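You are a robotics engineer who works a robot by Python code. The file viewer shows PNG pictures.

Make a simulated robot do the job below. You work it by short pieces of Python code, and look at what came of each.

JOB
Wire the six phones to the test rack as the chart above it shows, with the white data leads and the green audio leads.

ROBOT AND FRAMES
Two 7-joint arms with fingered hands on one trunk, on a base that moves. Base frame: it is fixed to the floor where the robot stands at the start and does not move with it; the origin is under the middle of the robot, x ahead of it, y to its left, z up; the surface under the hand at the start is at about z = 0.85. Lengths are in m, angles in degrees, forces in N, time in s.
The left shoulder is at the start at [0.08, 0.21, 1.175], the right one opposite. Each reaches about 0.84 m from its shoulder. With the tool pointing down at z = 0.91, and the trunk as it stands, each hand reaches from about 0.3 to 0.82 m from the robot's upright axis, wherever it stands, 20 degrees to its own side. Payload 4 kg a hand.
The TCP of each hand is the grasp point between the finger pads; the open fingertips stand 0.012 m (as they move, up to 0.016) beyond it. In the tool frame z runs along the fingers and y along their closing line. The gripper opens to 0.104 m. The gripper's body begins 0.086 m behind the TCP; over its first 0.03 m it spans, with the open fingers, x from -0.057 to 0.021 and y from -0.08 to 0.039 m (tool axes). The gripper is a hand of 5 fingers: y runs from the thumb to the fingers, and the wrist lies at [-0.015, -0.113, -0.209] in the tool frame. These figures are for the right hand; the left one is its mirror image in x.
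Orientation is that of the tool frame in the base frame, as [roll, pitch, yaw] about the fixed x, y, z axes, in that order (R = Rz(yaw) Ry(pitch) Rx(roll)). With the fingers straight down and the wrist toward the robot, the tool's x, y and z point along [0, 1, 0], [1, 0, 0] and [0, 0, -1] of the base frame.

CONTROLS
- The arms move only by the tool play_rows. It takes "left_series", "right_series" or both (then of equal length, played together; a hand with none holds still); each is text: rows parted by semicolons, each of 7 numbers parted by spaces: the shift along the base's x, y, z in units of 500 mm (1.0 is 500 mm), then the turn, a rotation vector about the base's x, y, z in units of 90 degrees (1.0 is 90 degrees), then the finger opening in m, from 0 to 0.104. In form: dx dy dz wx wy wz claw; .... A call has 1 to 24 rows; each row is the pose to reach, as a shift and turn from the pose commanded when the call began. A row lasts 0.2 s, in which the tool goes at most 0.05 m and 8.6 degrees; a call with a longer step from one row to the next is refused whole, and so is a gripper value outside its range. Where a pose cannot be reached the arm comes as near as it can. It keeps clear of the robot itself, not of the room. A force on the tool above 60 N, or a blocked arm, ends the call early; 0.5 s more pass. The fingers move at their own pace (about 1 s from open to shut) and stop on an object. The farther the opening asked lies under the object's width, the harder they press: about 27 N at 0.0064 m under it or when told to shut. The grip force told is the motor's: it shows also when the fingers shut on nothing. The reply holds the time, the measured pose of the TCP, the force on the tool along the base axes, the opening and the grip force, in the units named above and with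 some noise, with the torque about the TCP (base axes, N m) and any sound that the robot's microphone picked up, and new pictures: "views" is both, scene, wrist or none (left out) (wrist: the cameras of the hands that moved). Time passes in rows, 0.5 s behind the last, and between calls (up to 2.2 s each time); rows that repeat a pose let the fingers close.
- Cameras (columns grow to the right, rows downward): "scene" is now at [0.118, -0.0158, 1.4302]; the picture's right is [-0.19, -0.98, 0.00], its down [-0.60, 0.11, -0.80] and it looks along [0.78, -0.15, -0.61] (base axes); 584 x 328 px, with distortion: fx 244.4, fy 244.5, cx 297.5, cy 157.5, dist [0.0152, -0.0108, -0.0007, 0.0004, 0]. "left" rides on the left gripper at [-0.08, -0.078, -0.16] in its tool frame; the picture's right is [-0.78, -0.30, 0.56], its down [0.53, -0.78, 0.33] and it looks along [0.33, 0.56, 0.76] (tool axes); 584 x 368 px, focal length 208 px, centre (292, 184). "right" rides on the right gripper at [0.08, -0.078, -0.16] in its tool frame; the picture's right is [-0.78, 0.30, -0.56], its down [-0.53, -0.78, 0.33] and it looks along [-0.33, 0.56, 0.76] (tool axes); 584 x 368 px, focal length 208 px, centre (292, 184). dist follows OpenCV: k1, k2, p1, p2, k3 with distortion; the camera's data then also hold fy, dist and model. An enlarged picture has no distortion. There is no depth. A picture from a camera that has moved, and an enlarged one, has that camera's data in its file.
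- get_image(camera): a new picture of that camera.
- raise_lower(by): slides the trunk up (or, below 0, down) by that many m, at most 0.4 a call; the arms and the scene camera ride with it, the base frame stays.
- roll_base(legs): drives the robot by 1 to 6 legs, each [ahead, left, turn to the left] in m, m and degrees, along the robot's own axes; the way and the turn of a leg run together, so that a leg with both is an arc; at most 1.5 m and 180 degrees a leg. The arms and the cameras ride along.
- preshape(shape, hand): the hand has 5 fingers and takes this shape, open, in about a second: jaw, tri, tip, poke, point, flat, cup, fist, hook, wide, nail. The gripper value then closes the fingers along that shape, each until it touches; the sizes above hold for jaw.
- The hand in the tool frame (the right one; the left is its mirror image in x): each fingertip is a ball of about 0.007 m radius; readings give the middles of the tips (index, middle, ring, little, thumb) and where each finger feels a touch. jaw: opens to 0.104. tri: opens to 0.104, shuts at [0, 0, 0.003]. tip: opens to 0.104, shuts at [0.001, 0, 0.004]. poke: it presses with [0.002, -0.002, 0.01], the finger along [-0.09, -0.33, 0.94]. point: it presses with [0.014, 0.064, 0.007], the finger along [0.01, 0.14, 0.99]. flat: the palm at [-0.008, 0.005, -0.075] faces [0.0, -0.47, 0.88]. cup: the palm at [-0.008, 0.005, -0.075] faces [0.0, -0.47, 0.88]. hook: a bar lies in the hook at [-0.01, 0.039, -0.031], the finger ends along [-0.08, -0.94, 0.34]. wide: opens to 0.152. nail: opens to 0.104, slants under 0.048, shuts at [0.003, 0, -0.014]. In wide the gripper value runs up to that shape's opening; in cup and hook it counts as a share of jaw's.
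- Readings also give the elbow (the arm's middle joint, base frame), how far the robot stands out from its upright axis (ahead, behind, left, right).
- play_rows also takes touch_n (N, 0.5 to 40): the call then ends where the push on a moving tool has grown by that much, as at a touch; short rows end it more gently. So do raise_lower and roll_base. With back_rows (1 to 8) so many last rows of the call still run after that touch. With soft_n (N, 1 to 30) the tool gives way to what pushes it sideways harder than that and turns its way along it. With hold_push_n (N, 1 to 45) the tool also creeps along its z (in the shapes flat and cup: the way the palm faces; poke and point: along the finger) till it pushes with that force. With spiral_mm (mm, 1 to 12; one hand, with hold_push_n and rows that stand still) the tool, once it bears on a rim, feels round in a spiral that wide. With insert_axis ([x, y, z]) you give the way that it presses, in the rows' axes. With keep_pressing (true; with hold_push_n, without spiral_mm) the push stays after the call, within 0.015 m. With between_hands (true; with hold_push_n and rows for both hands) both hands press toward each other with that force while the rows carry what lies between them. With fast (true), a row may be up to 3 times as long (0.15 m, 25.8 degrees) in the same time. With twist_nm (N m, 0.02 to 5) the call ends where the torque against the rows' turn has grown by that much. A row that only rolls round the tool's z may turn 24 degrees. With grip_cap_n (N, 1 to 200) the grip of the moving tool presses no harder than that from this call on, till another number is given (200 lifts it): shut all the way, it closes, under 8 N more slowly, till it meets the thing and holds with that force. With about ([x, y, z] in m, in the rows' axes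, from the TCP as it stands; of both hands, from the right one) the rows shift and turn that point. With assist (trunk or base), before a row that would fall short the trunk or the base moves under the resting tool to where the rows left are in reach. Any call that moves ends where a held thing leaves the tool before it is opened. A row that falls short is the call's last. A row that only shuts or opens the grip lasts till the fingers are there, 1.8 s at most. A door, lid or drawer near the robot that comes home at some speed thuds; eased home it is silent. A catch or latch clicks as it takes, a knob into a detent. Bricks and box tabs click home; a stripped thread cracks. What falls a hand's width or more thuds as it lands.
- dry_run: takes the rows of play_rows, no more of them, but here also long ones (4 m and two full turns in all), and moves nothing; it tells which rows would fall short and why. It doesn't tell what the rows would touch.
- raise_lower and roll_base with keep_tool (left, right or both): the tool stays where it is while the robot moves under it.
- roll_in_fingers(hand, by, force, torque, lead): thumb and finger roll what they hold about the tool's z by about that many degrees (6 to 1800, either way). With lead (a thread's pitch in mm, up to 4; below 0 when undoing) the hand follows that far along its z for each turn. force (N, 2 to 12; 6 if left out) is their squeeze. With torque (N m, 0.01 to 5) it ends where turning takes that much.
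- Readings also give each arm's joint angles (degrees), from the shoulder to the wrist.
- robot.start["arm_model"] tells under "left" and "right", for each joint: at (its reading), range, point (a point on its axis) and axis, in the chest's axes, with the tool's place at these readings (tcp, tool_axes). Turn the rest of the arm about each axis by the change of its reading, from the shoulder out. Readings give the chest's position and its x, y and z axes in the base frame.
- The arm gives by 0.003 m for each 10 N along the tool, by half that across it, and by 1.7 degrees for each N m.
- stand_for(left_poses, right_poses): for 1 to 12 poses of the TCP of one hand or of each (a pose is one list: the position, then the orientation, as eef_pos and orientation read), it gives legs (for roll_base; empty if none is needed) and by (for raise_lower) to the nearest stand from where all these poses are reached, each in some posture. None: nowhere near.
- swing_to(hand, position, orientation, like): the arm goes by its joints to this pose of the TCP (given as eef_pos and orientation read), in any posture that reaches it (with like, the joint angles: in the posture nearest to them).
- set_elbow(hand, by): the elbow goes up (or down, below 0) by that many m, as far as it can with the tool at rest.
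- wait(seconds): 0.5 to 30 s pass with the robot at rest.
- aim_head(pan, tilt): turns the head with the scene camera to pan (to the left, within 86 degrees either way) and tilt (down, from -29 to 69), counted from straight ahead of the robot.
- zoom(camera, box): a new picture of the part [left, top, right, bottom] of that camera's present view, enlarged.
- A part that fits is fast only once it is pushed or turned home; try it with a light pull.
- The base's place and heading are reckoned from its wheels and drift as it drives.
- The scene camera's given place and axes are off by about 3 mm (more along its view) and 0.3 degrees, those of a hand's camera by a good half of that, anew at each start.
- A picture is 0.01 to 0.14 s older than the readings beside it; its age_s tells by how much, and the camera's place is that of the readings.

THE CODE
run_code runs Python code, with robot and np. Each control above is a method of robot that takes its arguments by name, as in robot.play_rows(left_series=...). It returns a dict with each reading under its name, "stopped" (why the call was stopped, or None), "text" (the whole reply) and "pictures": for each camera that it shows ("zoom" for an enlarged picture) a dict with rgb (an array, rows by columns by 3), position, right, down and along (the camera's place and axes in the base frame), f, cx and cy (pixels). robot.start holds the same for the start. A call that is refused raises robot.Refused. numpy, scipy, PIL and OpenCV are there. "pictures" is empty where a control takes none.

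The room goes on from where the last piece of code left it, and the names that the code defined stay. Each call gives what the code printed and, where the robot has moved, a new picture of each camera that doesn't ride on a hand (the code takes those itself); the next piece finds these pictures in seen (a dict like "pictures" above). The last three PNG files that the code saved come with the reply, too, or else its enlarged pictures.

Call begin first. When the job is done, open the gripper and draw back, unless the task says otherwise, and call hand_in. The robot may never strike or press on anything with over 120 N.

Request:
begin()

```text
The code runs in /workdir/runs/start0.
clock: 0.0
left_eef_pos: [0.2994, 0.3707, 1.2041]
left_orientation: [-179.8, 0.0, 89.9]
left_contact_force: [0.0, 0.7, 0.6]
left_torque: [0.04, 0.02, -0.03]
left_grip_width: 0.1034
left_grasp_force: 0.1
left_shape: jaw
left_fingertips: [[-0.0056, 0.0583, 0.0036], [0.0109, 0.0589, 0.0043], [0.0274, 0.06, -0.0001], [0.044, 0.057, -0.0194], [-0.0004, -0.0597, 0.0013]]
left_joint angles: [98.5, 95.7, -30.1, 109.5, 107.4, -107.6, 20.9]
left_elbow: [0.0275, 0.504, 1.1893]
right_eef_pos: [0.5223, -0.3038, 1.2339]
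right_orientation: [-179.9, 0.1, 90.0]
right_contact_force: [-0.1, 0.5, 0.6]
right_torque: [0.0, -0.02, 0.03]
right_grip_width: 0.1036
right_grasp_force: 0.2
right_shape: jaw
right_fingertips: [[0.0053, 0.0583, 0.0032], [-0.0113, 0.0593, 0.0045], [-0.0277, 0.0587, 0.0002], [-0.0427, 0.0571, -0.0189], [-0.0008, -0.059, 0.0016]]
right_joint angles: [43.3, 95.4, -31.0, 79.3, 60.3, -115.3, 19.1]
right_elbow: [0.2886, -0.4217, 1.1862]
trunk travel left (down, up): [-0.55, 0.29]
robot x, y, heading: [-0.0006, 0.0001, 0.0]
stands out: [0.598, 0.27, 0.571, 0.496]
chest position: [0.0026, -0.0002, 1.1733]
chest axes: [[1.0, 0.0, -0.0019], [0.0, 1.0, -0.0003], [0.0019, 0.0003, 1.0]]
head pan, tilt: [-10.8, 37.2]
at 0 s; pictures: scene
```

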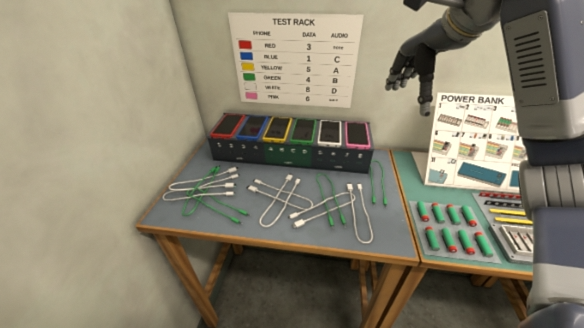

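```python
import numpy as np
from PIL import Image
print(robot.start.keys())
print({k:v for k,v in robot.start.items() if k not in('pictures','text')})
r=robot.zoom(camera='scene',box=[215,5,375,110])
print(r['text'])
Image.fromarray(r['pictures']['zoom']['rgb']).save('a.png')
r=robot.zoom(camera='scene',box=[200,100,385,185])
Image.fromarray(r['pictures']['zoom']['rgb']).save('b.png')
r=robot.zoom(camera='scene',box=[140,140,420,270])
Image.fromarray(r['pictures']['zoom']['rgb']).save('c.png')
print({k:v for k,v in r['pictures']['zoom'].items() if k!='rgb'}, r['pictures']['zoom']['rgb'].shape)
```

```text
dict_keys(['stopped', 'text', 'clock', 'left_eef_pos', 'left_orientation', 'left_contact_force', 'left_torque', 'left_grip_width', 'left_grasp_force', 'left_shape', 'left_fingertips', 'left_joint angles', 'left_elbow', 'right_eef_pos', 'right_orientation', 'right_contact_force', 'right_torque', 'right_grip_width', 'right_grasp_force', 'right_shape', 'right_fingertips', 'right_joint angles', 'right_elbow', 'trunk travel left (down, up)', 'robot x, y, heading', 'stands out', 'chest position', 'chest axes', 'head pan, tilt', 'pictures', 'arm_model'])
{'stopped': None, 'clock': 0.0, 'left_eef_pos': [0.2994, 0.3707, 1.2041], 'left_orientation': [-179.8, 0.0, 89.9], 'left_contact_force': [0.0, 0.7, 0.6], 'left_torque': [0.04, 0.02, -0.03], 'left_grip_width': 0.1034, 'left_grasp_force': 0.1, 'left_shape': 'jaw', 'left_fingertips': [[-0.0056, 0.0583, 0.0036], [0.0109, 0.0589, 0.0043], [0.0274, 0.06, -0.0001], [0.044, 0.057, -0.0194], [-0.0004, -0.0597, 0.0013]], 'left_joint angles': [98.5, 95.7, -30.1, 109.5, 107.4, -107.6, 20.9], 'left_elbow': [0.0275, 0.504, 1.1893], 'right_eef_pos': [0.5223, -0.3038, 1.2339], 'right_orientation': [-179.9, 0.1, 90.0], 'right_contact_force':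 [-0.1, 0.5, 0.6], 'right_torque': [0.0, -0.02, 0.03], 'right_grip_width': 0.1036, 'right_grasp_force': 0.2, 'right_shape': 'jaw', 'right_fingertips': [[0.0053, 0.0583, 0.0032], [-0.0113, 0.0593, 0.0045], [-0.0277, 0.0587, 0.0002], [-0.0427, 0.0571, -0.0189], [-0.0008, -0.059, 0.0016]], 'right_joint angles': [43.3, 95.4, -31.0, 79.3, 60.3, -115.3, 19.1], 'right_elbow': [0.2886, -0.4217, 1.1862], 'trunk travel left (down, up)': [-0.55, 0.29], 'robot x, y, heading': [-0.0006, 0.0001, 0.0], 'stands out': [0.598, 0.27, 0.571, 0.496], 'chest position': [0.0026, -0.0002, 1.1733], 'chest axes': [[1.0, 0.0, -0.0019], [0.0, 1.0, -0.0003], [0.0019, 0.0003, 1.0]], 'head pan, tilt': [-10.8, 37.2], 'arm_model': {'left': {'at': [98.46, 95.75, -30.12, 109.5, 107.42, -107.59, 20.88], 'range': [[-107.0, 107.0], [-66.0, 124.0], [-147.0, 147.0], [2.0, 147.0], [-164.0, 164.0], [-115.0, 115.0], [-172.0, 172.0]], 'point': [[0.0776, 0.2096, 0.0703], [0.0778, 0.2096, 0.0003], [0.0646, 0.2982, 0.0093], [0.0236, 0.5051, 0.0131], [0.0736, 0.454, 0.0802], [0.1812, 0.3847, 0.2391], [0.2235, 0.3847, 0.1833]], 'axis': [[-0.0019, -0.0003, 1.0], [0.9891, 0.1471, 0.0019], [0.1465, -0.9841, -0.1002], [0.8491, 0.1771, -0.4977], [-0.5273, 0.3399, -0.7787], [-0.284, -0.9343, -0.2155], [-0.604, -0.0002, 0.797]], 'slides': [False, False, False, False, False, False, False], 'tcp': [0.2953, 0.3697, 0.0302], 'tool_axes': [[-0.0001, 1.0, 0.0002], [1.0, 0.0001, 0.0027], [0.0027, 0.0002, -1.0]]}, 'right': {'at': [43.31, 95.43, -31.04, 79.27, 60.26, -115.3, 19.11], 'range': [[-107.0, 107.0], [-66.0, 124.0], [-147.0, 147.0], [2.0, 147.0], [-164.0, 164.0], [-115.0, 115.0], [-172.0, 172.0]], 'point': [[0.0776, -0.2104, 0.0702], [0.0778, -0.2104, 0.0002], [0.1429, -0.2718, 0.0088], [0.2892, -0.4238, 0.0119], [0.3166, -0.3804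, 0.0954], [0.4028, -0.32, 0.2701], [0.4451, -0.32, 0.2143]], 'axis': [[0.0019, 0.0003, -1.0], [-0.6859, -0.7277, -0.0015], [0.7242, -0.6829, 0.0959], [-0.6242, -0.5901, 0.512], [0.4228, 0.296, 0.8565], [0.2609, -0.9449, 0.1978], [0.604, 0.0, -0.797]], 'slides': [False, False, False, False, False, False, False], 'tcp': [0.5169, -0.305, 0.0612], 'tool_axes': [[0.0001, 1.0, 0.0], [1.0, -0.0001, 0.0027], [0.0027, 0.0, -1.0]]}}}
3.14 times; it has an f, cx and cy of its own
{'position': array([ 0.118 , -0.0158,  1.4302]), 'right': array([-1.868e-01, -9.824e-01,  7.000e-04]), 'down': array([-0.5961,  0.1128, -0.795 ]), 'along': array([ 0.7809, -0.1489, -0.6066]), 'f': 511.6, 'cx': 328.4, 'cy': 64.4, 'age_s': 0.036} (327, 584, 3)
at 0 s; pictures: a.png, b.png, c.png
```

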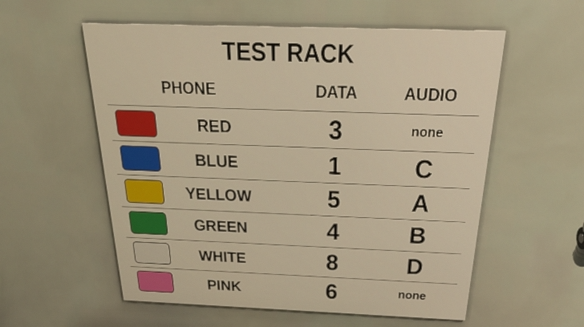

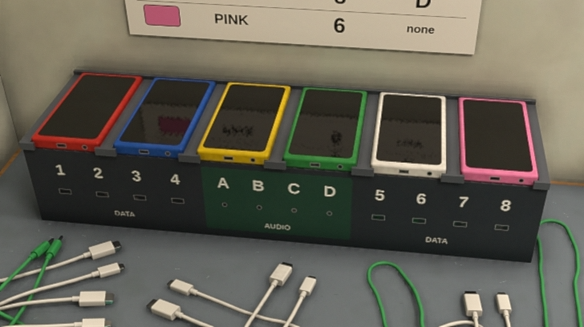

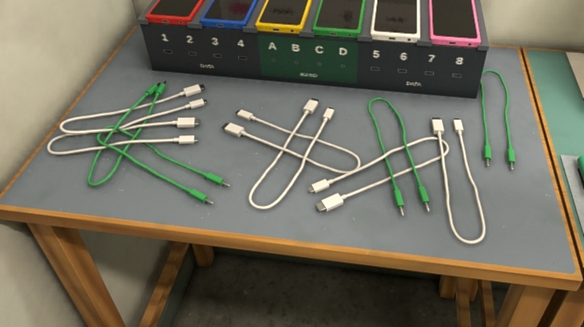

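```python
import cv2, json
from scipy.spatial.transform import Rotation as Rot
np.set_printoptions(precision=4,suppress=True,linewidth=150)
def ray(p,u,v):
    if 'dist' in p and p.get('dist') is not None:
        K=np.array([[p['f'],0,p['cx']],[0,p.get('fy',p['f']),p['cy']],[0,0,1]])
        x,y=cv2.undistortPoints(np.array([[[u,v]]],float),K,np.array(p['dist'],float))[0,0]
    else:
        x=(u-p['cx'])/p['f'];y=(v-p['cy'])/p['f']
    d=np.array(p['right'])*x+np.array(p['down'])*y+np.array(p['along'])
    return np.array(p['position']),d/np.linalg.norm(d)
def onz(p,u,v,z):
    o,d=ray(p,u,v);return o+d*(z-o[2])/d[2]
def proj(p,X):
    q=np.array(X)-p['position']
    x=q@p['right']/(q@p['along']);y=q@p['down']/(q@p['along'])
    if p.get('dist') is not None:
        k1,k2,p1,p2,k3=p['dist'];r2=x*x+y*y;s=1+k1*r2+k2*r2*r2+k3*r2**3
        x,y=x*s+2*p1*x*y+p2*(r2+2*x*x),y*s+p1*(r2+2*y*y)+2*p2*x*y
        return np.array([x*p['f']+p['cx'],y*p.get('fy',p['f'])+p['cy']])
    return np.array([x*p['f']+p['cx'],y*p['f']+p['cy']])
def tri(obs):
    A=np.zeros((3,3));b=np.zeros(3);R=[]
    for p,u,v in obs:
        o,d=ray(p,u,v);M=np.eye(3)-np.outer(d,d);A+=M;b+=M@o;R.append((M,o))
    X=np.linalg.solve(A,b)
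    return X,[float(np.linalg.norm(M@(X-o))) for M,o in R]
def save(p,name,s=1):
    im=Image.fromarray(p['rgb'] if isinstance(p,dict) else p)
    if s!=1: im=im.resize((int(im.width*s),int(im.height*s)),Image.LANCZOS)
    im.save(name)
p=robot.start['pictures']['scene']
print({k:v for k,v in p.items() if k!='rgb'})
for n,(u,v) in dict(tFL=(137,226),tFR=(418,260),tBR=(389,151),rFL=(213,160),rFR=(368,173)).items():
    print(n,onz(p,u,v,0.85))
r=robot.get_image(camera='left');save(r['pictures']['left'],'a.png');print({k:v for k,v in r['pictures']['left'].items() if k!='rgb'})
r=robot.get_image(camera='right');save(r['pictures']['right'],'b.png')
```

```text
{'position': array([ 0.118 , -0.0158,  1.4302]), 'right': array([-0.1868, -0.9824,  0.0007]), 'down': array([-0.5961,  0.1128, -0.795 ]), 'along': array([ 0.7809, -0.1489, -0.6066]), 'f': 244.4, 'cx': 297.5, 'cy': 157.5, 'fy': 244.5, 'dist': array([ 0.0152, -0.0108, -0.0007,  0.0004,  0.    ]), 'model': 'radial', 'age_s': 0.036}
tFL [0.6334 0.3518 0.85  ]
tFR [ 0.3902 -0.3769  0.85  ]
tBR [ 0.8385 -0.53    0.85  ]
rFL [0.9097 0.1649 0.85  ]
rFR [ 0.727 -0.391  0.85 ]
{'position': array([0.2229, 0.29  , 1.3632]), 'right': array([-0.2945, -0.7763, -0.5573]), 'down': array([-0.7768,  0.5341, -0.3335]), 'along': array([ 0.5566,  0.3347, -0.7604]), 'f': 207.8, 'cx': 292.0, 'cy': 184.0, 'age_s': 0.028}
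at 0 s; pictures: a.png, b.png
```

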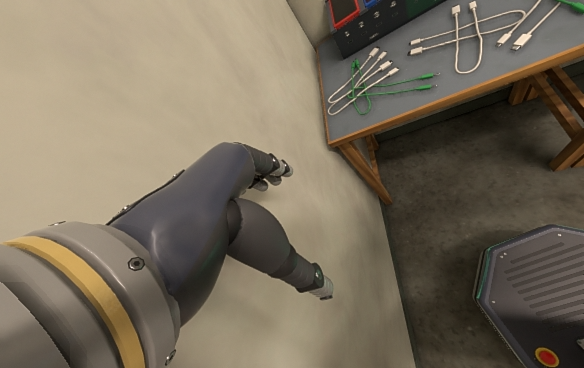

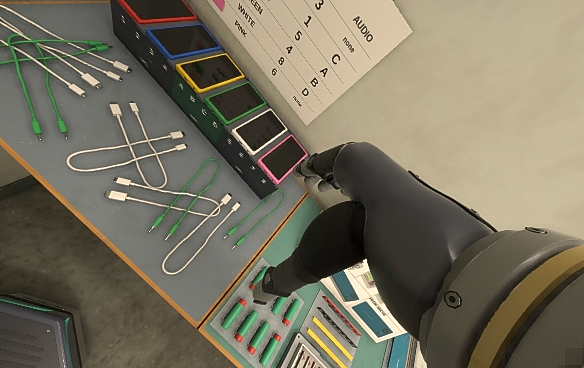

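```python
import time,datetime
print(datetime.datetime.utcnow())
r=robot.aim_head(pan=40,tilt=45);save(r['pictures']['scene'],'a.png');pA=r['pictures']['scene']
r=robot.aim_head(pan=-10,tilt=69);save(r['pictures']['scene'],'b.png');pB=r['pictures']['scene']
r=robot.aim_head(pan=-60,tilt=45);save(r['pictures']['scene'],'c.png');pC=r['pictures']['scene']
print(r['text'])
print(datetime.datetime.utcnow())
```

```text
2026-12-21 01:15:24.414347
clock: 4.8
left_eef_pos: [0.2997, 0.3706, 1.2041]
left_orientation: [-179.8, 0.0, 89.9]
left_contact_force: [0.5, -0.6, 0.2]
left_torque: [0.0, 0.03, 0.01]
left_grip_width: 0.1034
left_grasp_force: 0.0
left_shape: jaw
left_fingertips: [[-0.0056, 0.0583, 0.0036], [0.0109, 0.0589, 0.0043], [0.0274, 0.06, -0.0001], [0.044, 0.057, -0.0194], [-0.0004, -0.0597, 0.0013]]
left_joint angles: [98.4, 95.8, -30.2, 109.4, 107.4, -107.6, 20.9]
left_elbow: [0.024, 0.504, 1.1892]
right_eef_pos: [0.5226, -0.3036, 1.2337]
right_orientation: [-179.9, 0.1, 90.0]
right_contact_force: [0.5, 0.2, -0.1]
right_torque: [-0.04, 0.02, -0.01]
right_grip_width: 0.1036
right_grasp_force: 0.0
right_shape: jaw
right_fingertips: [[0.0053, 0.0583, 0.0032], [-0.0113, 0.0593, 0.0045], [-0.0277, 0.0587, 0.0002], [-0.0427, 0.0571, -0.0189], [-0.0008, -0.059, 0.0016]]
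right_joint angles: [43.2, 95.4, -31.1, 79.2, 60.2, -115.3, 19.1]
right_elbow: [0.2887, -0.4225, 1.1861]
trunk travel left (down, up): [-0.55, 0.29]
robot x, y, heading: [-0.0006, 0.0001, 0.0]
stands out: [0.598, 0.27, 0.571, 0.496]
chest position: [0.0026, -0.0003, 1.1733]
chest axes: [[1.0, 0.0, -0.0019], [0.0, 1.0, -0.0003], [0.0019, 0.0003, 1.0]]
head pan, tilt: [-59.9, 45.0]
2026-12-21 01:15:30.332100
at 5 s; pictures: scene, a.png, b.png, c.png
```

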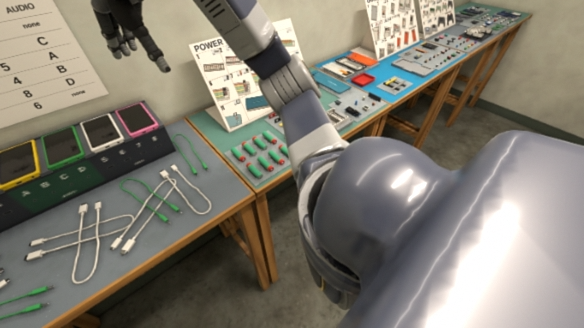

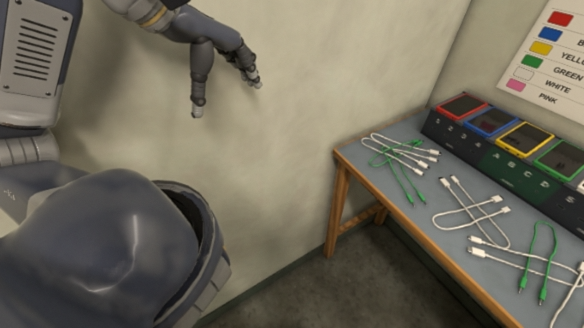

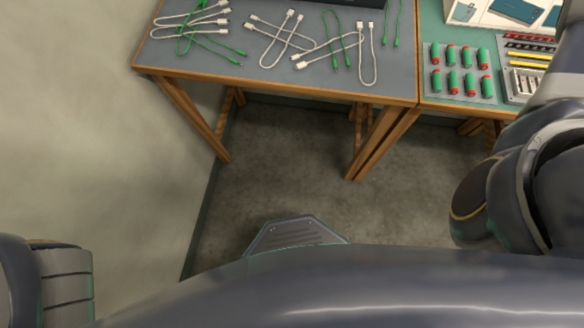

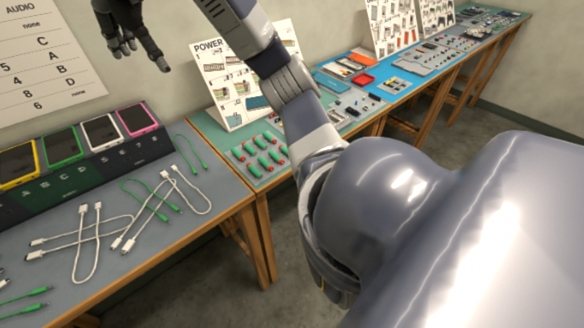

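```python
for u,v in [(180,280),(205,192),(222,135)]:
    print('wall',onz(pB,u,v,0.08))
for u,v in [(196,276),(222,185),(240,112)]:
    print('wallfloor',onz(pB,u,v,0.0))
for u,v in [(226,163),(349,180),(358,181)]:
    print('leg',onz(pB,u,v,0.0))
print('FL',onz(pB,132,64,.85),'FR',onz(pB,418,103,.85))
print('FL',tri([(pB,132,64),(p,137,226),(pA,334,150)]))
print('base front',onz(pB,272,221,.25),onz(pB,310,214,.25))
for u,v in [(228,316),(325,245)]:
    print('wall',onz(pA,u,v,0.08))
```

```text
wall [0.066  0.5663 0.08  ]
wall [0.4781 0.4322 0.08  ]
wall [0.8087 0.3192 0.08  ]
wallfloor [0.069  0.5209 0.    ]
wallfloor [0.5266 0.3601 0.    ]
wallfloor [1.0009 0.2121 0.    ]
leg [0.6596 0.3276 0.    ]
leg [ 0.4272 -0.3781  0.    ]
leg [ 0.4122 -0.4286  0.    ]
FL [0.6469 0.3567 0.85  ] FR [ 0.3891 -0.3791  0.85  ]
FL (array([0.5804, 0.3147, 0.9111]), [0.0022757278652894195, 0.001404215552534519, 0.0018798767995872967])
base front [0.2395 0.0808 0.25  ] [ 0.2402 -0.0952  0.25  ]
wall [0.1042 0.4884 0.08  ]
wall [0.6795 0.3413 0.08  ]
at 5 s; pictures: none, as the robot has not moved
```

```python
def brief(r,hands=('left','right')):
    s=f"t={r['clock']} stopped={r['stopped']}"
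    for h in hands:
        s+=f"\n {h}: pos {r[h+'_eef_pos']} ori {r[h+'_orientation']} F {r[h+'_contact_force']} T {r[h+'_torque']} w {r[h+'_grip_width']} g {r[h+'_grasp_force']} q {r[h+'_joint angles']} elb {r[h+'_elbow']}"
    print(s)
r=robot.aim_head(pan=10,tilt=45)
r=robot.roll_base(legs=[[0,-0.12,0],[0,0,-18.4]])
print(r['text'])
```

```text
clock: 9.0
left_eef_pos: [0.4011, 0.1395, 1.2042]
left_orientation: [-179.8, 0.1, 71.8]
left_contact_force: [-0.7, -0.1, 0.1]
left_torque: [0.02, -0.03, -0.01]
left_grip_width: 0.1034
left_grasp_force: 0.0
left_shape: jaw
left_fingertips: [[-0.0056, 0.0583, 0.0036], [0.0109, 0.0589, 0.0043], [0.0274, 0.06, -0.0001], [0.044, 0.057, -0.0194], [-0.0004, -0.0597, 0.0013]]
left_joint angles: [98.4, 95.8, -30.2, 109.4, 107.4, -107.6, 20.9]
left_elbow: [0.1838, 0.3516, 1.1874]
right_eef_pos: [0.3999, -0.5705, 1.2349]
right_orientation: [-179.9, 0.1, 71.8]
right_contact_force: [-0.4, 0.3, 0.2]
right_torque: [0.0, 0.02, -0.01]
right_grip_width: 0.1036
right_grasp_force: 0.0
right_shape: jaw
right_fingertips: [[0.0053, 0.0583, 0.0032], [-0.0113, 0.0593, 0.0045], [-0.0277, 0.0587, 0.0002], [-0.0427, 0.0571, -0.0189], [-0.0008, -0.059, 0.0016]]
right_joint angles: [43.3, 95.5, -31.0, 79.2, 60.3, -115.3, 19.1]
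right_elbow: [0.1435, -0.6091, 1.1873]
trunk travel left (down, up): [-0.55, 0.29]
robot x, y, heading: [0.0005, -0.1191, -17.9]
stands out: [0.598, 0.27, 0.571, 0.496]
chest position: [0.0031, -0.1185, 1.1751]
chest axes: [[0.9497, -0.3131, -0.0019], [0.3131, 0.9497, -0.0006], [0.002, 0.0, 1.0]]
head pan, tilt: [10.0, 45.0]
at 9 s; pictures: scene
```

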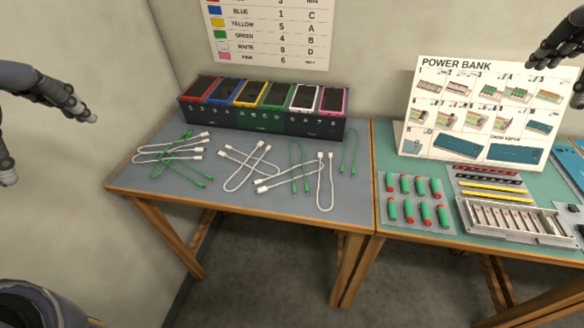

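```python
AM=robot.start['arm_model']
def fk(hand,q,full=False):
    m=AM[hand];R=np.eye(3);t=np.zeros(3);pts=[];axs=[]
    for i in range(7):
        a=np.array(m['axis'][i]);a=a/np.linalg.norm(a);pt=np.array(m['point'][i])
        pts.append(R@pt+t);axs.append(R@a)
        Ri=Rot.from_rotvec(a*np.radians(q[i]-m['at'][i])).as_matrix()
        ti=pt-Ri@pt
        t=R@ti+t;R=R@Ri
    P=R@np.array(m['tcp'])+t;RR=R@np.array(m['tool_axes']).T
    return (P,RR,np.array(pts),np.array(axs)) if full else (P,RR)
S={}
def upd(r):
    S.update({k:v for k,v in r.items() if k not in('pictures',)});return r
upd(r)
def chest(): return np.array(S['chest position']),np.array(S['chest axes'])
c,C=chest();print(C)
for h in('left','right'):
    P,R_=fk(h,S[h+'_joint angles']);print(c+C@P,c+C.T@P,S[h+'_eef_pos'])
r=robot.aim_head(pan=-30,tilt=25)
for sh in ['tip','tri','nail']:
    r=robot.preshape(shape=sh,hand='right');print(sh,r['right_fingertips'])
    for w in [0.03,0.016,0.008]:
        r=robot.play_rows(right_series=f"0 0 0 0 0 0 {w}",views='none');print('  ',w,r['right_grip_width'],r['right_fingertips'])
    im=robot.get_image(camera='right')['pictures']['right']
    z=robot.zoom(camera='scene',box=[300,40,500,190])['pictures']['zoom']
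    a=np.zeros((max(z['rgb'].shape[0],368),584+z['rgb'].shape[1],3),np.uint8);a[:368,:584]=im['rgb'];a[:z['rgb'].shape[0],584:]=z['rgb']
    save(a,sh+'.png')
```

```text
[[ 0.9497 -0.3131 -0.0019]
 [ 0.3131  0.9497 -0.0006]
 [ 0.002   0.      1.    ]]
[0.168  0.3252 1.2059] [0.3997 0.1402 1.2046] [0.4011, 0.1395, 1.2042]
[ 0.5894 -0.2463  1.2379] [ 0.3986 -0.5699  1.236 ] [0.3999, -0.5705, 1.2349]
tip [[0.001, 0.058, 0.0033], [-0.009, -0.0043, -0.0458], [-0.0251, -0.0069, -0.0518], [-0.036, -0.0099, -0.0554], [-0.0008, -0.059, 0.0016]]
   0.03 0.0283 [[-0.0003, 0.0216, 0.0041], [-0.0091, -0.0044, -0.0474], [-0.0252, -0.007, -0.0555], [-0.0359, -0.0074, -0.0617], [0.0001, -0.0232, 0.003]]
   0.016 0.0146 [[0.0004, 0.0148, 0.0043], [-0.0091, -0.0044, -0.0474], [-0.0252, -0.007, -0.0555], [-0.0359, -0.0074, -0.0617], [-0.0004, -0.0149, 0.0032]]
   0.008 0.0089 [[0.001, 0.0112, 0.0043], [-0.0091, -0.0044, -0.0474], [-0.0252, -0.007, -0.0555], [-0.0359, -0.0074, -0.0617], [-0.0002, -0.0122, 0.0027]]
tri [[0.0086, 0.057, 0.0031], [-0.0097, 0.055, 0.0046], [-0.0252, -0.007, -0.0555], [-0.0359, -0.0074, -0.0617], [-0.0007, -0.0579, 0.0024]]
   0.03 0.0275 [[0.0081, 0.021, 0.0039], [-0.0092, 0.0223, 0.0036], [-0.0252, -0.007, -0.0555], [-0.0366, -0.0079, -0.0627], [-0.0006, -0.0215, 0.0034]]
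   0.016 0.0165 [[0.0087, 0.0143, 0.0047], [-0.0089, 0.0152, 0.0039], [-0.0252, -0.007, -0.0555], [-0.0358, -0.0084, -0.0622], [0.0007, -0.0157, 0.003]]
   0.008 0.0083 [[0.0085, 0.0094, 0.0042], [-0.0092, 0.0105, 0.004], [-0.0257, -0.0069, -0.0561], [-0.0369, -0.0079, -0.0629], [-0.0004, -0.0113, 0.0021]]
nail [[0.0005, 0.059, 0.0018], [-0.0088, -0.0045, -0.0467], [-0.0257, -0.0069, -0.0561], [-0.0369, -0.0079, -0.0629], [0.0005, -0.0581, 0.0018]]
   0.03 0.0294 [[0.0022, 0.021, -0.0136], [-0.0099, -0.0043, -0.0471], [-0.0243, -0.0075, -0.0548], [-0.0364, -0.0079, -0.0618], [0.0015, -0.0229, -0.0152]]
   0.016 0.0164 [[0.0031, 0.0152, -0.0133], [-0.0099, -0.0043, -0.0471], [-0.0257, -0.0066, -0.0563], [-0.0364, -0.0079, -0.0618], [0.002, -0.017, -0.0151]]
   0.008 0.0068 [[0.0036, 0.0103, -0.0145], [-0.0099, -0.0043, -0.0471], [-0.0257, -0.0066, -0.0563], [-0.0364, -0.0079, -0.0618], [0.0033, -0.0107, -0.0154]]
at 27 s; pictures: scene, tip.png, tri.png, nail.png
```

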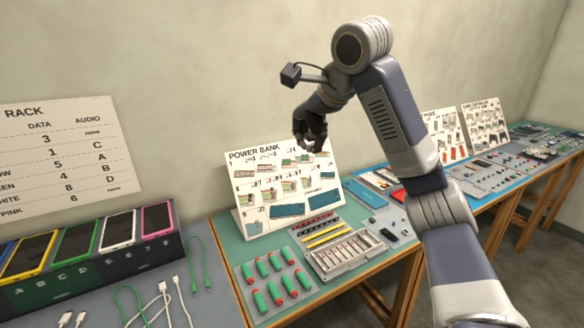

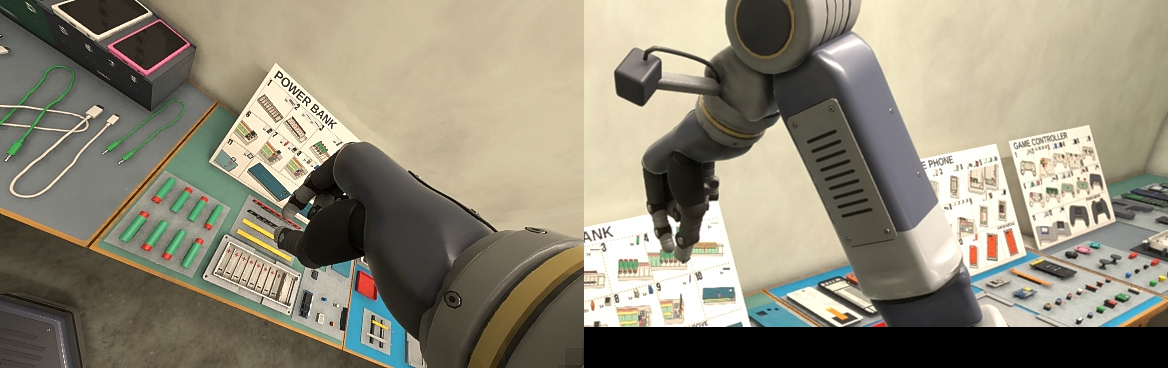

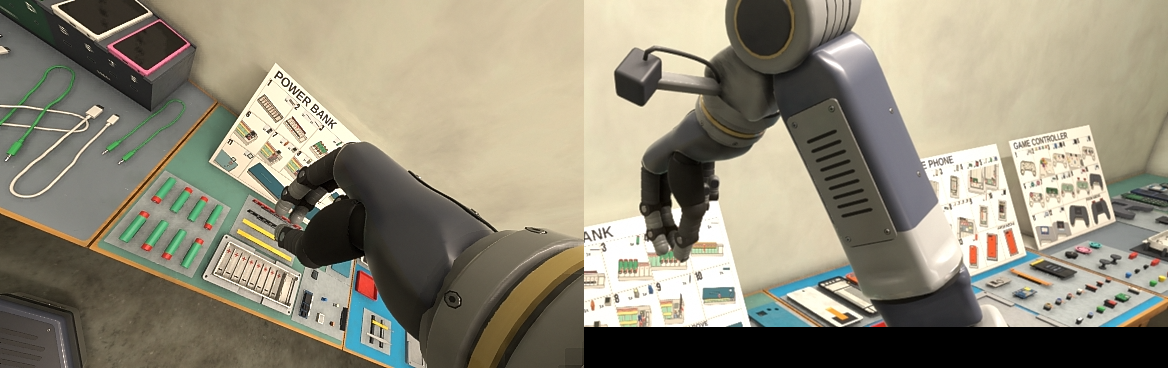

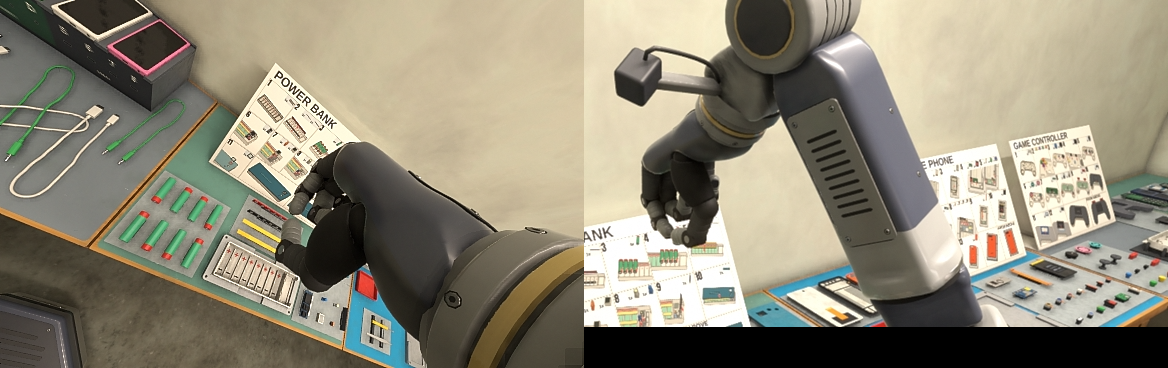

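```python
PSI=np.radians(-18.4)
def Rz(a): return Rot.from_euler('z',a,degrees=True).as_matrix()
def Ry(a): return Rot.from_euler('y',a,degrees=True).as_matrix()
def Rx(a): return Rot.from_euler('x',a,degrees=True).as_matrix()
RT=Rz(np.degrees(PSI))   # table frame -> base
def toT(p):
    q=dict(p)
    for k in('position','right','down','along'): q[k]=RT.T@np.array(p[k])
    return q
def pose(h,r=None):
    r=r or S
    return RT.T@np.array(r[h+'_eef_pos']),RT.T@Rot.from_euler('xyz',r[h+'_orientation'],degrees=True).as_matrix()
def chestT(): return RT.T@np.array(S['chest position']),RT.T@np.array(S['chest axes']).T
def ori(R): return Rot.from_matrix(RT@R).as_euler('xyz',degrees=True).tolist()
GR={'left':0.104,'right':0.008}
def st(hands=('left','right'),r=None):
    r=r or S
    s=f"t={r['clock']} stopped={r['stopped']}"
    for h in hands:
        P,R=pose(h,r)
        s+=f"\n {h}: P {P} rpy {Rot.from_matrix(R).as_euler('xyz',degrees=True).round(1)} F {(RT.T@np.array(r[h+'_contact_force'])).round(1)} w {r[h+'_grip_width']} g {r[h+'_grasp_force']} q {r[h+'_joint angles']} elb {(RT.T@np.array(r[h+'_elbow'])).round(3)}"
    print(s)
def fmt(rows):
    return ';'.join(' '.join(f'{v:.6f}' for v in np.r_[RT@np.array(d)/0.5,RT@np.array(w)/(np.pi/2),g]) for d,w,g in rows)
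def play(h,rows,**kw):
    kw.setdefault('views','none')
    r=upd(robot.play_rows(**{h+'_series':fmt(rows)},**kw));GR[h]=rows[-1][2];return r
def rel(h,d=(0,0,0),w=(0,0,0),g=None,step=0.03,astep=6,hold=0,**kw):
    d=np.array(d,float);w=np.array(w,float);g=GR[h] if g is None else g
    n=int(max(1,np.ceil(np.linalg.norm(d)/step),np.ceil(np.degrees(np.linalg.norm(w))/astep)))
    k=int(np.ceil(n/(24-hold)));m=int(np.ceil(n/k))
    for j in range(k):
        rows=[(d/k*(i+1)/m,w/k*(i+1)/m,g) for i in range(m)]
        if j==k-1: rows+= [rows[-1]]*hold
        r=play(h,rows,**kw)
        if r['stopped']: print('STOP',r['stopped']);break
    return r
def goto(h,P=None,R=None,**kw):
    P0,R0=pose(h)
    d=np.zeros(3) if P is None else np.array(P)-P0
    w=np.zeros(3) if R is None else Rot.from_matrix(R@R0.T).as_rotvec()
    return rel(h,d,w,**kw)
def img(cam): return toT(robot.get_image(camera=cam)['pictures'][cam])
def zoom(cam,box): return toT(robot.zoom(camera=cam,box=[float(b) for b in box])['pictures']['zoom'])
upd(robot.preshape(shape='tip',hand='right'));GR['right']=0.104
st()
rel('right',(-0.12,0,-0.08),g=0.02);st()
rel('left',(0.05,-0.12,-0.05),g=0.02);st()
r=upd(robot.aim_head(pan=25,tilt=45))
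r=upd(robot.roll_base(legs=[[0.18,0,0]]));st();print(chestT(),r['stands out'])
```

```text
t=27.4 stopped=None
 left: P [0.3365 0.2586 1.2043] rpy [-179.8    0.    90.2] F [-0.2  0.3  0.4] w 0.1034 g 0.1 q [98.4, 95.8, -30.2, 109.4, 107.4, -107.6, 20.9] elb [0.061 0.393 1.188]
 right: P [ 0.5583 -0.4158  1.2354] rpy [-179.9    0.2   90.2] F [-0.9  0.4  0.7] w 0.0913 g 0.1 q [43.4, 95.5, -30.9, 79.4, 60.4, -115.5, 19.1] elb [ 0.33  -0.535  1.189]
t=29.5 stopped=None
 left: P [0.336  0.259  1.2037] rpy [-179.8    0.    90.2] F [-0.   0.1 -0.2] w 0.1034 g 0.0 q [98.3, 98.3, -29.7, 107.0, 108.6, -107.8, 20.8] elb [0.061 0.395 1.19 ]
 right: P [ 0.4371 -0.4164  1.1548] rpy [-179.9    0.1   90.2] F [ 0.3 -0.2 -0.4] w 0.0184 g 0.1 q [74.3, 94.2, -41.1, 110.6, 89.1, -104.5, 34.9] elb [ 0.189 -0.615  1.168]
t=31.1 stopped=None
 left: P [0.3857 0.1379 1.154 ] rpy [-179.8    0.    90.2] F [ 0.1 -0.3  0.7] w 0.0226 g 2.2 q [78.5, 103.2, -38.0, 120.9, 101.5, -101.5, 49.6] elb [0.161 0.39  1.212]
 right: P [ 0.4366 -0.4166  1.155 ] rpy [-179.9    0.1   90.2] F [-0.9 -0.1 -0.5] w 0.0185 g 0.0 q [74.4, 94.4, -40.9, 110.6, 89.2, -104.6, 34.9] elb [ 0.189 -0.615  1.168]
t=35.0 stopped=None
 left: P [0.5672 0.1375 1.1534] rpy [-179.8    0.    90.1] F [-0.8  0.3  0.9] w 0.0197 g 0.1 q [78.6, 103.1, -38.0, 120.9, 101.5, -101.5, 49.5] elb [0.34  0.388 1.214]
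 right: P [ 0.6161 -0.4179  1.1556] rpy [-179.9    0.    90. ] F [ 0.5  0.7 -0.1] w 0.0185 g 0.1 q [74.3, 94.4, -40.9, 110.6, 89.2, -104.6, 34.9] elb [ 0.367 -0.614  1.168]
(array([ 0.2201, -0.1127,  1.1601]), array([[ 1.    , -0.0001,  0.0016],
       [ 0.0001,  1.    , -0.0001],
       [-0.0016,  0.0001,  1.    ]])) [0.442, 0.27, 0.567, 0.572]
at 35 s; pictures: scene
```

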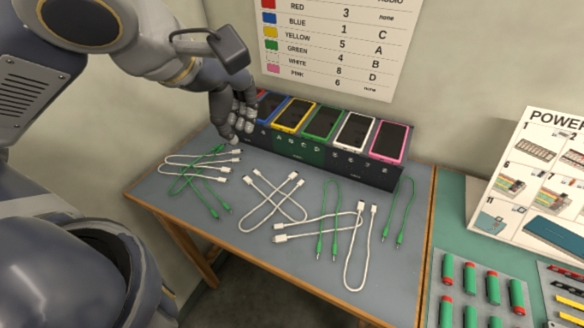

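```python
pl=img('left');pr=img('right');ps=img('scene')
def mosaic(ims,name,cols=2):
    ims=[i['rgb'] if isinstance(i,dict) else i for i in ims]
    H=max(i.shape[0] for i in ims);W=max(i.shape[1] for i in ims);n=len(ims);rows=(n+cols-1)//cols
    a=np.zeros((H*rows,W*cols,3),np.uint8)
    for k,i in enumerate(ims): a[(k//cols)*H:(k//cols)*H+i.shape[0],(k%cols)*W:(k%cols)*W+i.shape[1]]=i
    save(a,name)
mosaic([pl,pr],'a.png')
z1=zoom('scene',[300,120,397,175]);z2=zoom('scene',[320,145,417,200]);z3=zoom('scene',[315,190,412,245]);z4=zoom('scene',[235,160,332,215])
mosaic([z1,z2,z3,z4],'b.png');print(z1['rgb'].shape,z1['f'])
```

```text
(327, 584, 3) 1456.4
at 35 s; pictures: a.png, b.png
```

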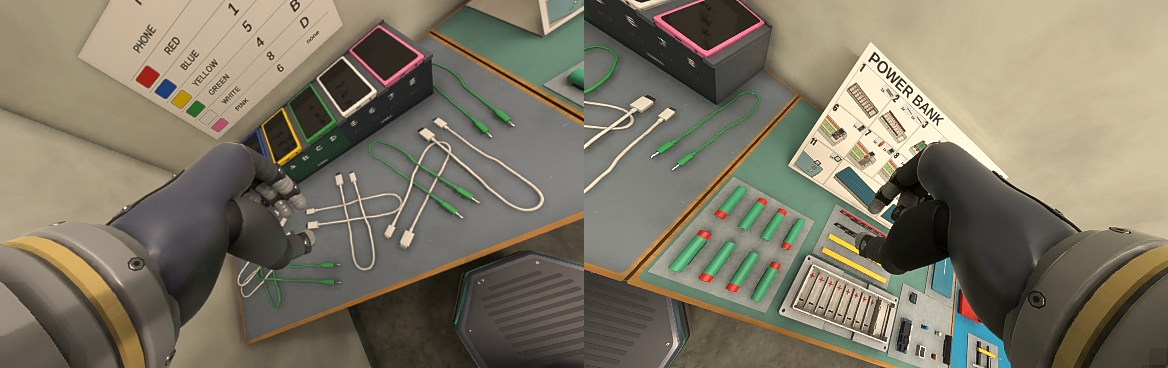

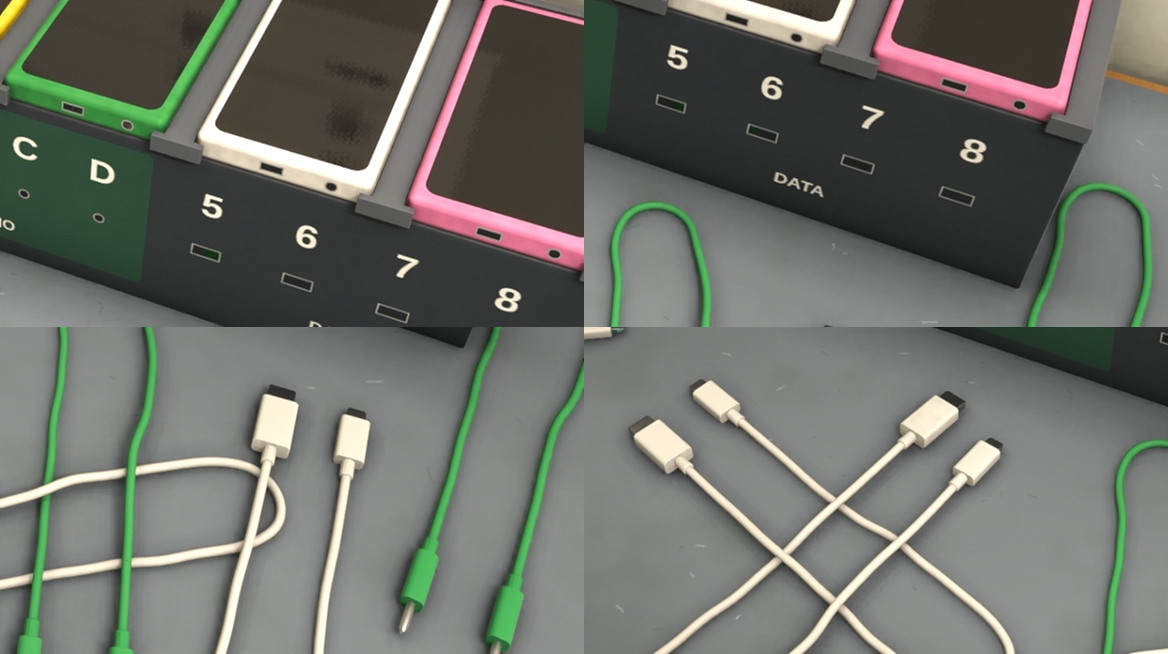

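```python
SZ={'scene':(584,328),'left':(584,368),'right':(584,368)}
def zoomat(cam,X,k=6,full=None):
    full=full or img(cam)
    u,v=proj(full,X) if len(X)==3 else X
    W,H=SZ[cam];w,h=W/k/2,H/k/2
    u=min(max(u,w),W-w);v=min(max(v,h),H-h)
    return zoom(cam,[u-w,v-h,u+w,v+h])
zl=zoomat('left',(385,105),6,pl);zr=zoomat('right',(660,45)-np.array([584,0]),6,pr)
mosaic([z2,zl,zr],'a.png')
print({k:v for k,v in zl.items() if k!='rgb'})
```

```text
{'position': array([0.4897, 0.0588, 1.3144]), 'right': array([-0.296 , -0.7765, -0.5562]), 'down': array([-0.777 ,  0.5345, -0.3325]), 'along': array([ 0.5554,  0.3338, -0.7616]), 'f': 1245.7, 'cx': -265.4, 'cy': 657.5, 'age_s': 0.051}
at 35 s; pictures: a.png
```

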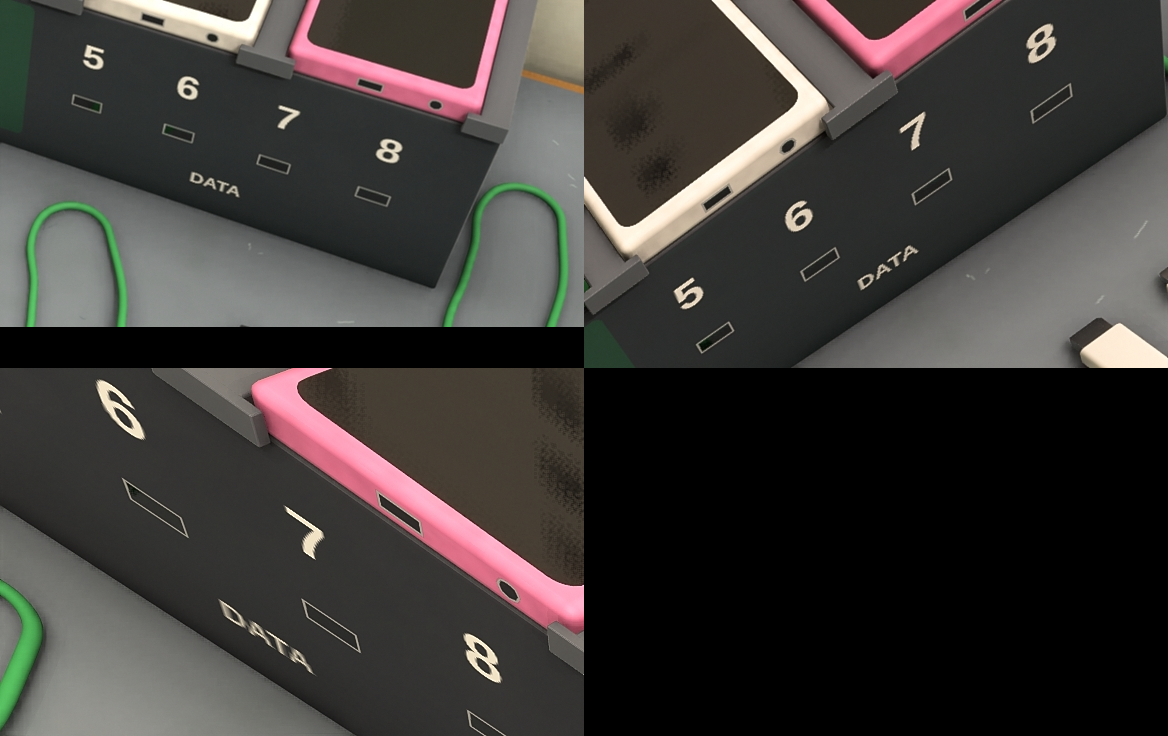

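```python
print(5,tri([(z2,87,103),(zl,715-584,337)]))
print(6,tri([(z2,178,133),(zl,820-584,264),(zr,155,507-368)]))
print(7,tri([(z2,273,164),(zl,932-584,187),(zr,331,626-368)]))
print(8,tri([(z2,373,196),(zl,1052-584,103)]))
print('wC',tri([(z2,152,20),(zl,717-584,198)]))
print('wJ',tri([(z2,212,37),(zl,788-584,146)]))
print('pC',tri([(z2,370,86),(zr,400,513-368)]))
print('pJ',tri([(z2,436,105),(zr,509,589-368)]))
print('corner',tri([(z2,434,288),(zl,1166-584,116)]))
```

```text
5 (array([0.8158, 0.0344, 0.8911]), [0.0017582262297847519, 0.0017582262297848735])
6 (array([ 0.8075, -0.0107,  0.9013]), [0.0032555740516072742, 0.0016674834840711954, 0.0016768423916432688])
7 (array([ 0.8075, -0.0556,  0.9007]), [0.0032133548531227576, 0.0017075940533136005, 0.0016037672784897593])
8 (array([ 0.8175, -0.1041,  0.8881]), [0.0013204410731368133, 0.001320441073137013])
wC (array([0.8148, 0.0106, 0.9568]), [0.001677712445768313, 0.0016777124457681963])
wJ (array([ 0.8146, -0.0169,  0.9571]), [0.0013440139047454613, 0.0013440139047454496])
pC (array([ 0.8046, -0.0857,  0.9666]), [0.0023554094145203917, 0.002355409414520435])
pJ (array([ 0.8042, -0.1128,  0.9673]), [0.002319774595509796, 0.002319774595509725])
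corner (array([ 0.8194, -0.1447,  0.838 ]), [0.0011928685851127431, 0.0011928685851130018])
at 35 s; pictures: none, as the robot has not moved
```

```python
def RH(h,phi=0,th=0,roll=0):
    B=np.diag([1,-1,-1.]) if h=='right' else np.diag([-1,1,-1.])
    return Rz(phi)@Rx(roll)@Ry(-th)@B
LIM=np.array(AM['left']['range'])
def ik(h,P,R,q0,cp,cR=np.eye(3),it=60,center=0.02):
    q=np.array(q0,float);Pc=cR.T@(np.array(P)-cp);Rc=cR.T@R
    mid=LIM.mean(1);half=(LIM[:,1]-LIM[:,0])/2
    for k in range(it):
        p_,R_,pts,ax=fk(h,q,True)
        e=np.r_[Pc-p_,0.2*Rot.from_matrix(Rc@R_.T).as_rotvec()]
        J=np.vstack([np.cross(ax,p_-pts).T,0.2*ax.T])
        Ji=J.T@np.linalg.inv(J@J.T+1e-5*np.eye(6))
        dq=Ji@e
        if k<it-8:
            u=(q-mid)/half
            dq+=(np.eye(7)-Ji@J)@(-center*10*u**5)
        s=np.abs(dq).max()
        if s>0.3:dq*=0.3/s
        q=np.clip(q+np.degrees(dq),LIM[:,0],LIM[:,1])
    p_,R_,pts,ax=fk(h,q,True)
    err=np.linalg.norm(np.r_[Pc-p_,0.2*Rot.from_matrix(Rc@R_.T).as_rotvec()])
    marg=np.min(np.minimum(q-LIM[:,0],LIM[:,1]-q))
    return q,err,marg,cp+pts@cR.T
Pr,Rr=pose('right')
z=zoomat('right',Pr,5);mosaic([z,zoomat('left',pose('left')[0],5)],'a.png')
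q0=[40,80,-30,80,60,-80,0]
for zc in(1.2,1.3,1.4):
  for th in (0,25):
    print('zc',zc,'th',th)
    for y in(0.40,0.25,0.1,-0.11):
        out=[]
        for z in(0.9,0.966):
            q,e,m,pts=ik('left',[0.78,y,z],RH('left',0,th),q0,np.array([0.22,-0.113,zc]))
            out.append(f"e{e:.3f} m{m:.0f} q{q.round(0)} el{pts[3].round(2)}")
        print('  ',y,out[0],'|',out[1][:12])
```

```text
zc 1.2 th 0
   0.4 e0.000 m19 q[ 38.  56. -37.  55.  -6. -96.  75.] el[0.48 0.26 1.02] | e0.000 m11 q
   0.25 e0.000 m5 q[  19.   48.  -25.   67.  -20. -110.   82.] el[0.49 0.17 0.99] | e0.025 m0 q[
   0.1 e0.000 m0 q[ -13.   47.   -1.   64.  -39. -115.   88.] el[0.5  0.05 0.98] | e0.076 m0 q[
   -0.11 e0.003 m0 q[ -29.   68.  -23.   27.  -10. -115.  121.] el[ 0.54 -0.03  1.07] | e0.046 m0 q[
zc 1.2 th 25
   0.4 e0.000 m36 q[ 42.  37. -24.  78. -14. -79.  79.] el[0.42 0.21 0.95] | e0.000 m26 q
   0.25 e0.000 m23 q[ 19.  29. -19.  89. -28. -92.  90.] el[0.42 0.15 0.93] | e0.000 m15 q
   0.1 e0.000 m15 q[ -18.   31.    3.   86.  -44. -100.  100.] el[0.43 0.05 0.93] | e0.000 m14 q
   -0.11 e0.000 m14 q[ -52.   51.   25.   56.  -64. -101.  120.] el[ 0.43 -0.08  1.  ] | e0.000 m15 q
zc 1.3 th 0
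   0.4 e0.000 m33 q[ 36.  50. -35.  45. -10. -82.  81.] el[0.47 0.23 1.1 ] | e0.000 m23 q
   0.25 e0.000 m18 q[ 20.  41. -29.  58. -18. -97.  91.] el[0.47 0.17 1.06] | e0.000 m9 q[
   0.1 e0.000 m10 q[  -5.   42.  -18.   54.  -24. -105.  103.] el[0.49 0.09 1.07] | e0.000 m2 q[
   -0.11 e0.000 m3 q[-33.  69. -30.   5.  -0. -96. 128.] el[ 0.53 -0.04  1.18] | e0.000 m4 q[
zc 1.3 th 25
   0.4 e0.000 m51 q[ 42.  31. -25.  67. -18. -64.  85.] el[0.4  0.19 1.03] | e0.000 m41 q
   0.25 e0.000 m37 q[ 25.  23. -27.  78. -28. -78. 101.] el[0.38 0.15 1.02] | e0.000 m27 q
   0.1 e0.000 m25 q[ -6.  24. -14.  75. -37. -90. 115.] el[0.4  0.09 1.02] | e0.000 m18 q
   -0.11 e0.000 m21 q[-43.  45.   8.  44. -49. -94. 135.] el[ 0.44 -0.04  1.07] | e0.000 m16 q
zc 1.4 th 0
   0.4 e0.000 m19 q[ 29.  51. -36.  21. -11. -64.  90.] el[0.49 0.22 1.2 ] | e0.000 m37 q
   0.25 e0.000 m34 q[ 17.  41. -33.  39. -16. -81. 101.] el[0.47 0.16 1.16] | e0.000 m23 q
   0.1 e0.000 m26 q[ -4.  43. -27.  34. -16. -89. 115.] el[0.49 0.09 1.17] | e0.000 m15 q
   -0.11 e0.240 m0 q[-43.  75. -30.   2.   4. -74. 132.] el[ 0.51 -0.09  1.31] | e0.140 m0 q[
zc 1.4 th 25
   0.4 e0.000 m47 q[ 38.  30. -24.  49. -25. -47.  96.] el[0.4  0.19 1.13] | e0.000 m56 q
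   0.25 e0.000 m52 q[ 24.  21. -29.  61. -32. -63. 113.] el[0.38 0.14 1.11] | e0.000 m42 q
   0.1 e0.000 m38 q[ -4.  23. -20.  57. -37. -77. 129.] el[0.4  0.1  1.12] | e0.000 m29 q
   -0.11 e0.000 m13 q[-38.  50. -14.  15. -31. -80. 154.] el[ 0.47 -0.03  1.19] | e0.000 m24 q
at 35 s; pictures: a.png
```

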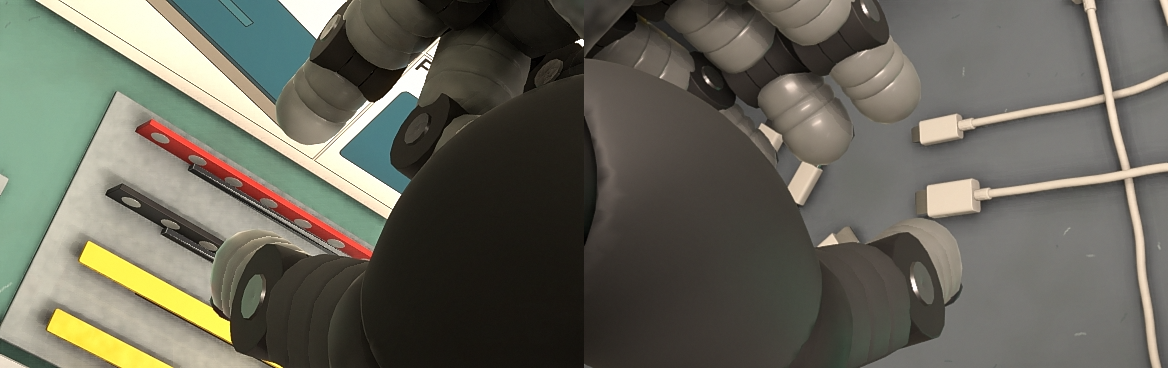

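```python
CAMOFF={'right':np.array([0.08,-0.078,-0.16]),'left':np.array([-0.08,-0.078,-0.16])}
RDEF=np.array([[0,1,0],[1,0,0],[0,0,-1.]]).T
def obsR(yaw,pitch,roll=0): return Rz(yaw)@Ry(-pitch)@Rx(roll)@RDEF
def obspose(h,cam,yaw,pitch,roll=0):
    R=obsR(yaw,pitch,roll);return np.array(cam)-R@CAMOFF[h],R
def clear_env(X):
    X=np.atleast_2d(X)
    def box(lo,hi):
        d=np.maximum(np.maximum(np.array(lo)-X,X-np.array(hi)),0);return np.linalg.norm(d,axis=1)
    return np.min([box([0.49,-2,0.8],[1.1,0.55,0.85]),box([0.808,-0.145,0.85],[1.1,0.44,0.975]),0.55-X[:,1],0.97-X[:,0],box([0.70,-0.8,0.85],[1.0,-0.27,1.17])],axis=0)
def armclear(h,P,R,pts):
    seg=lambda a,b:np.linspace(a,b,6)
    c=[clear_env(seg(pts[1],pts[3])).min()-0.065,clear_env(seg(pts[3],pts[5])).min()-0.055,clear_env(seg(pts[5],P+R@np.array([0,-0.03,-0.11]))).min()-0.045,clear_env(P+R@CAMOFF[h]).min()-0.03]
    return np.round(c,3)
def check(h,P,R,n=12,verbose=True):
    P0,R0=pose(h);cp,cR=chestT();q=S[h+'_joint angles'];w=Rot.from_matrix(R@R0.T).as_rotvec()
    worst=[0,999,np.ones(4)]
    for s in np.linspace(0,1,n+1)[1:]:
        Pi=P0+(np.array(P)-P0)*s;Ri=Rot.from_rotvec(w*s).as_matrix()@R0
        q,e,m,pts=ik(h,Pi,Ri,q,cp,cR,it=20)
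        worst=[max(worst[0],e),min(worst[1],m),np.minimum(worst[2],armclear(h,Pi,Ri,pts))]
    if verbose: print('check',h,'err %.4f marg %.0f'%(worst[0],worst[1]),'clear',worst[2],'q',q.round(0),'elb',pts[3].round(2))
    return worst
upd(robot.raise_lower(by=0.15));upd(robot.preshape(shape='tip',hand='left'));st()
Pl,Rl=obspose('left',[0.56,0.28,1.10],20,15);Pr,Rr=obspose('right',[0.56,-0.12,1.10],0,15)
print(Pl,Pr);check('left',Pl,Rl);check('right',Pr,Rr)
```

```text
t=38.3 stopped=None
 left: P [0.5672 0.1379 1.3033] rpy [-179.8    0.    90.1] F [-0.  -0.3 -0.9] w 0.0964 g 0.1 q [78.6, 103.3, -37.9, 120.7, 101.6, -101.5, 49.5] elb [0.345 0.39  1.362]
 right: P [ 0.6155 -0.4174  1.3035] rpy [-179.9    0.    90. ] F [-0.3  0.2  0.6] w 0.0185 g 0.1 q [74.4, 94.5, -40.9, 110.4, 89.3, -104.6, 34.9] elb [ 0.367 -0.613  1.32 ]
[0.6424 0.3951 0.9656] [ 0.6768 -0.2     0.9656]
check left err 0.0000 marg 11 clear [0.087 0.097 0.13  0.22 ] q [ 62.  12. -10.  99.  29. -66. -33.] elb [0.32 0.14 1.01]
check right err 0.0000 marg 15 clear [0.184 0.137 0.046 0.145] q [  50.   45. -109.  114.   -7.  -77.   74.] elb [ 0.42 -0.5   1.1 ]
at 38 s; pictures: scene
```

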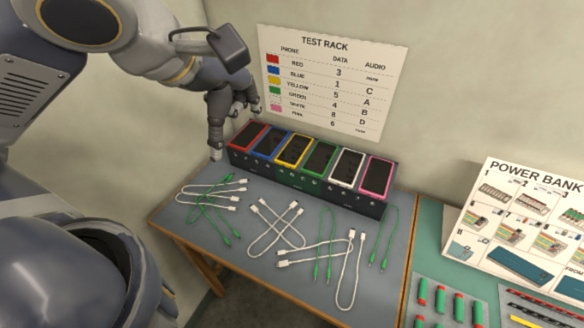

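```python
goto('left',[0.58,0.2,1.08],g=0.02);st(['left'])
r=upd(robot.set_elbow(hand='left',by=-0.15));st(['left'])
goto('right',[0.60,-0.2,1.15]);goto('right',Pr,Rr);st(['right'])
```

```text
t=41.2 stopped=None
 left: P [0.578  0.2014 1.0804] rpy [-179.8    0.    90.1] F [-0.6 -0.3 -0.2] w 0.0209 g 0.0 q [101.8, 66.2, -85.3, 132.6, 58.5, -76.0, 26.5] elb [0.22  0.362 1.186]
t=42.8 stopped=None
 left: P [0.5777 0.2007 1.0807] rpy [-179.8    0.1   90.1] F [ 0.3 -0.3  0.1] w 0.021 g 0.0 q [82.5, 27.9, -52.5, 132.5, 39.3, -106.8, -0.1] elb [0.3   0.227 1.041]
t=47.6 stopped=None
 right: P [ 0.6768 -0.2017  0.9658] rpy [164.8   0.3  90.1] F [-0.1  0.1 -0.1] w 0.0185 g 0.0 q [32.6, 76.2, -123.8, 114.1, 7.5, -77.3, 109.4] elb [ 0.537 -0.497  1.249]
at 48 s; pictures: scene
```

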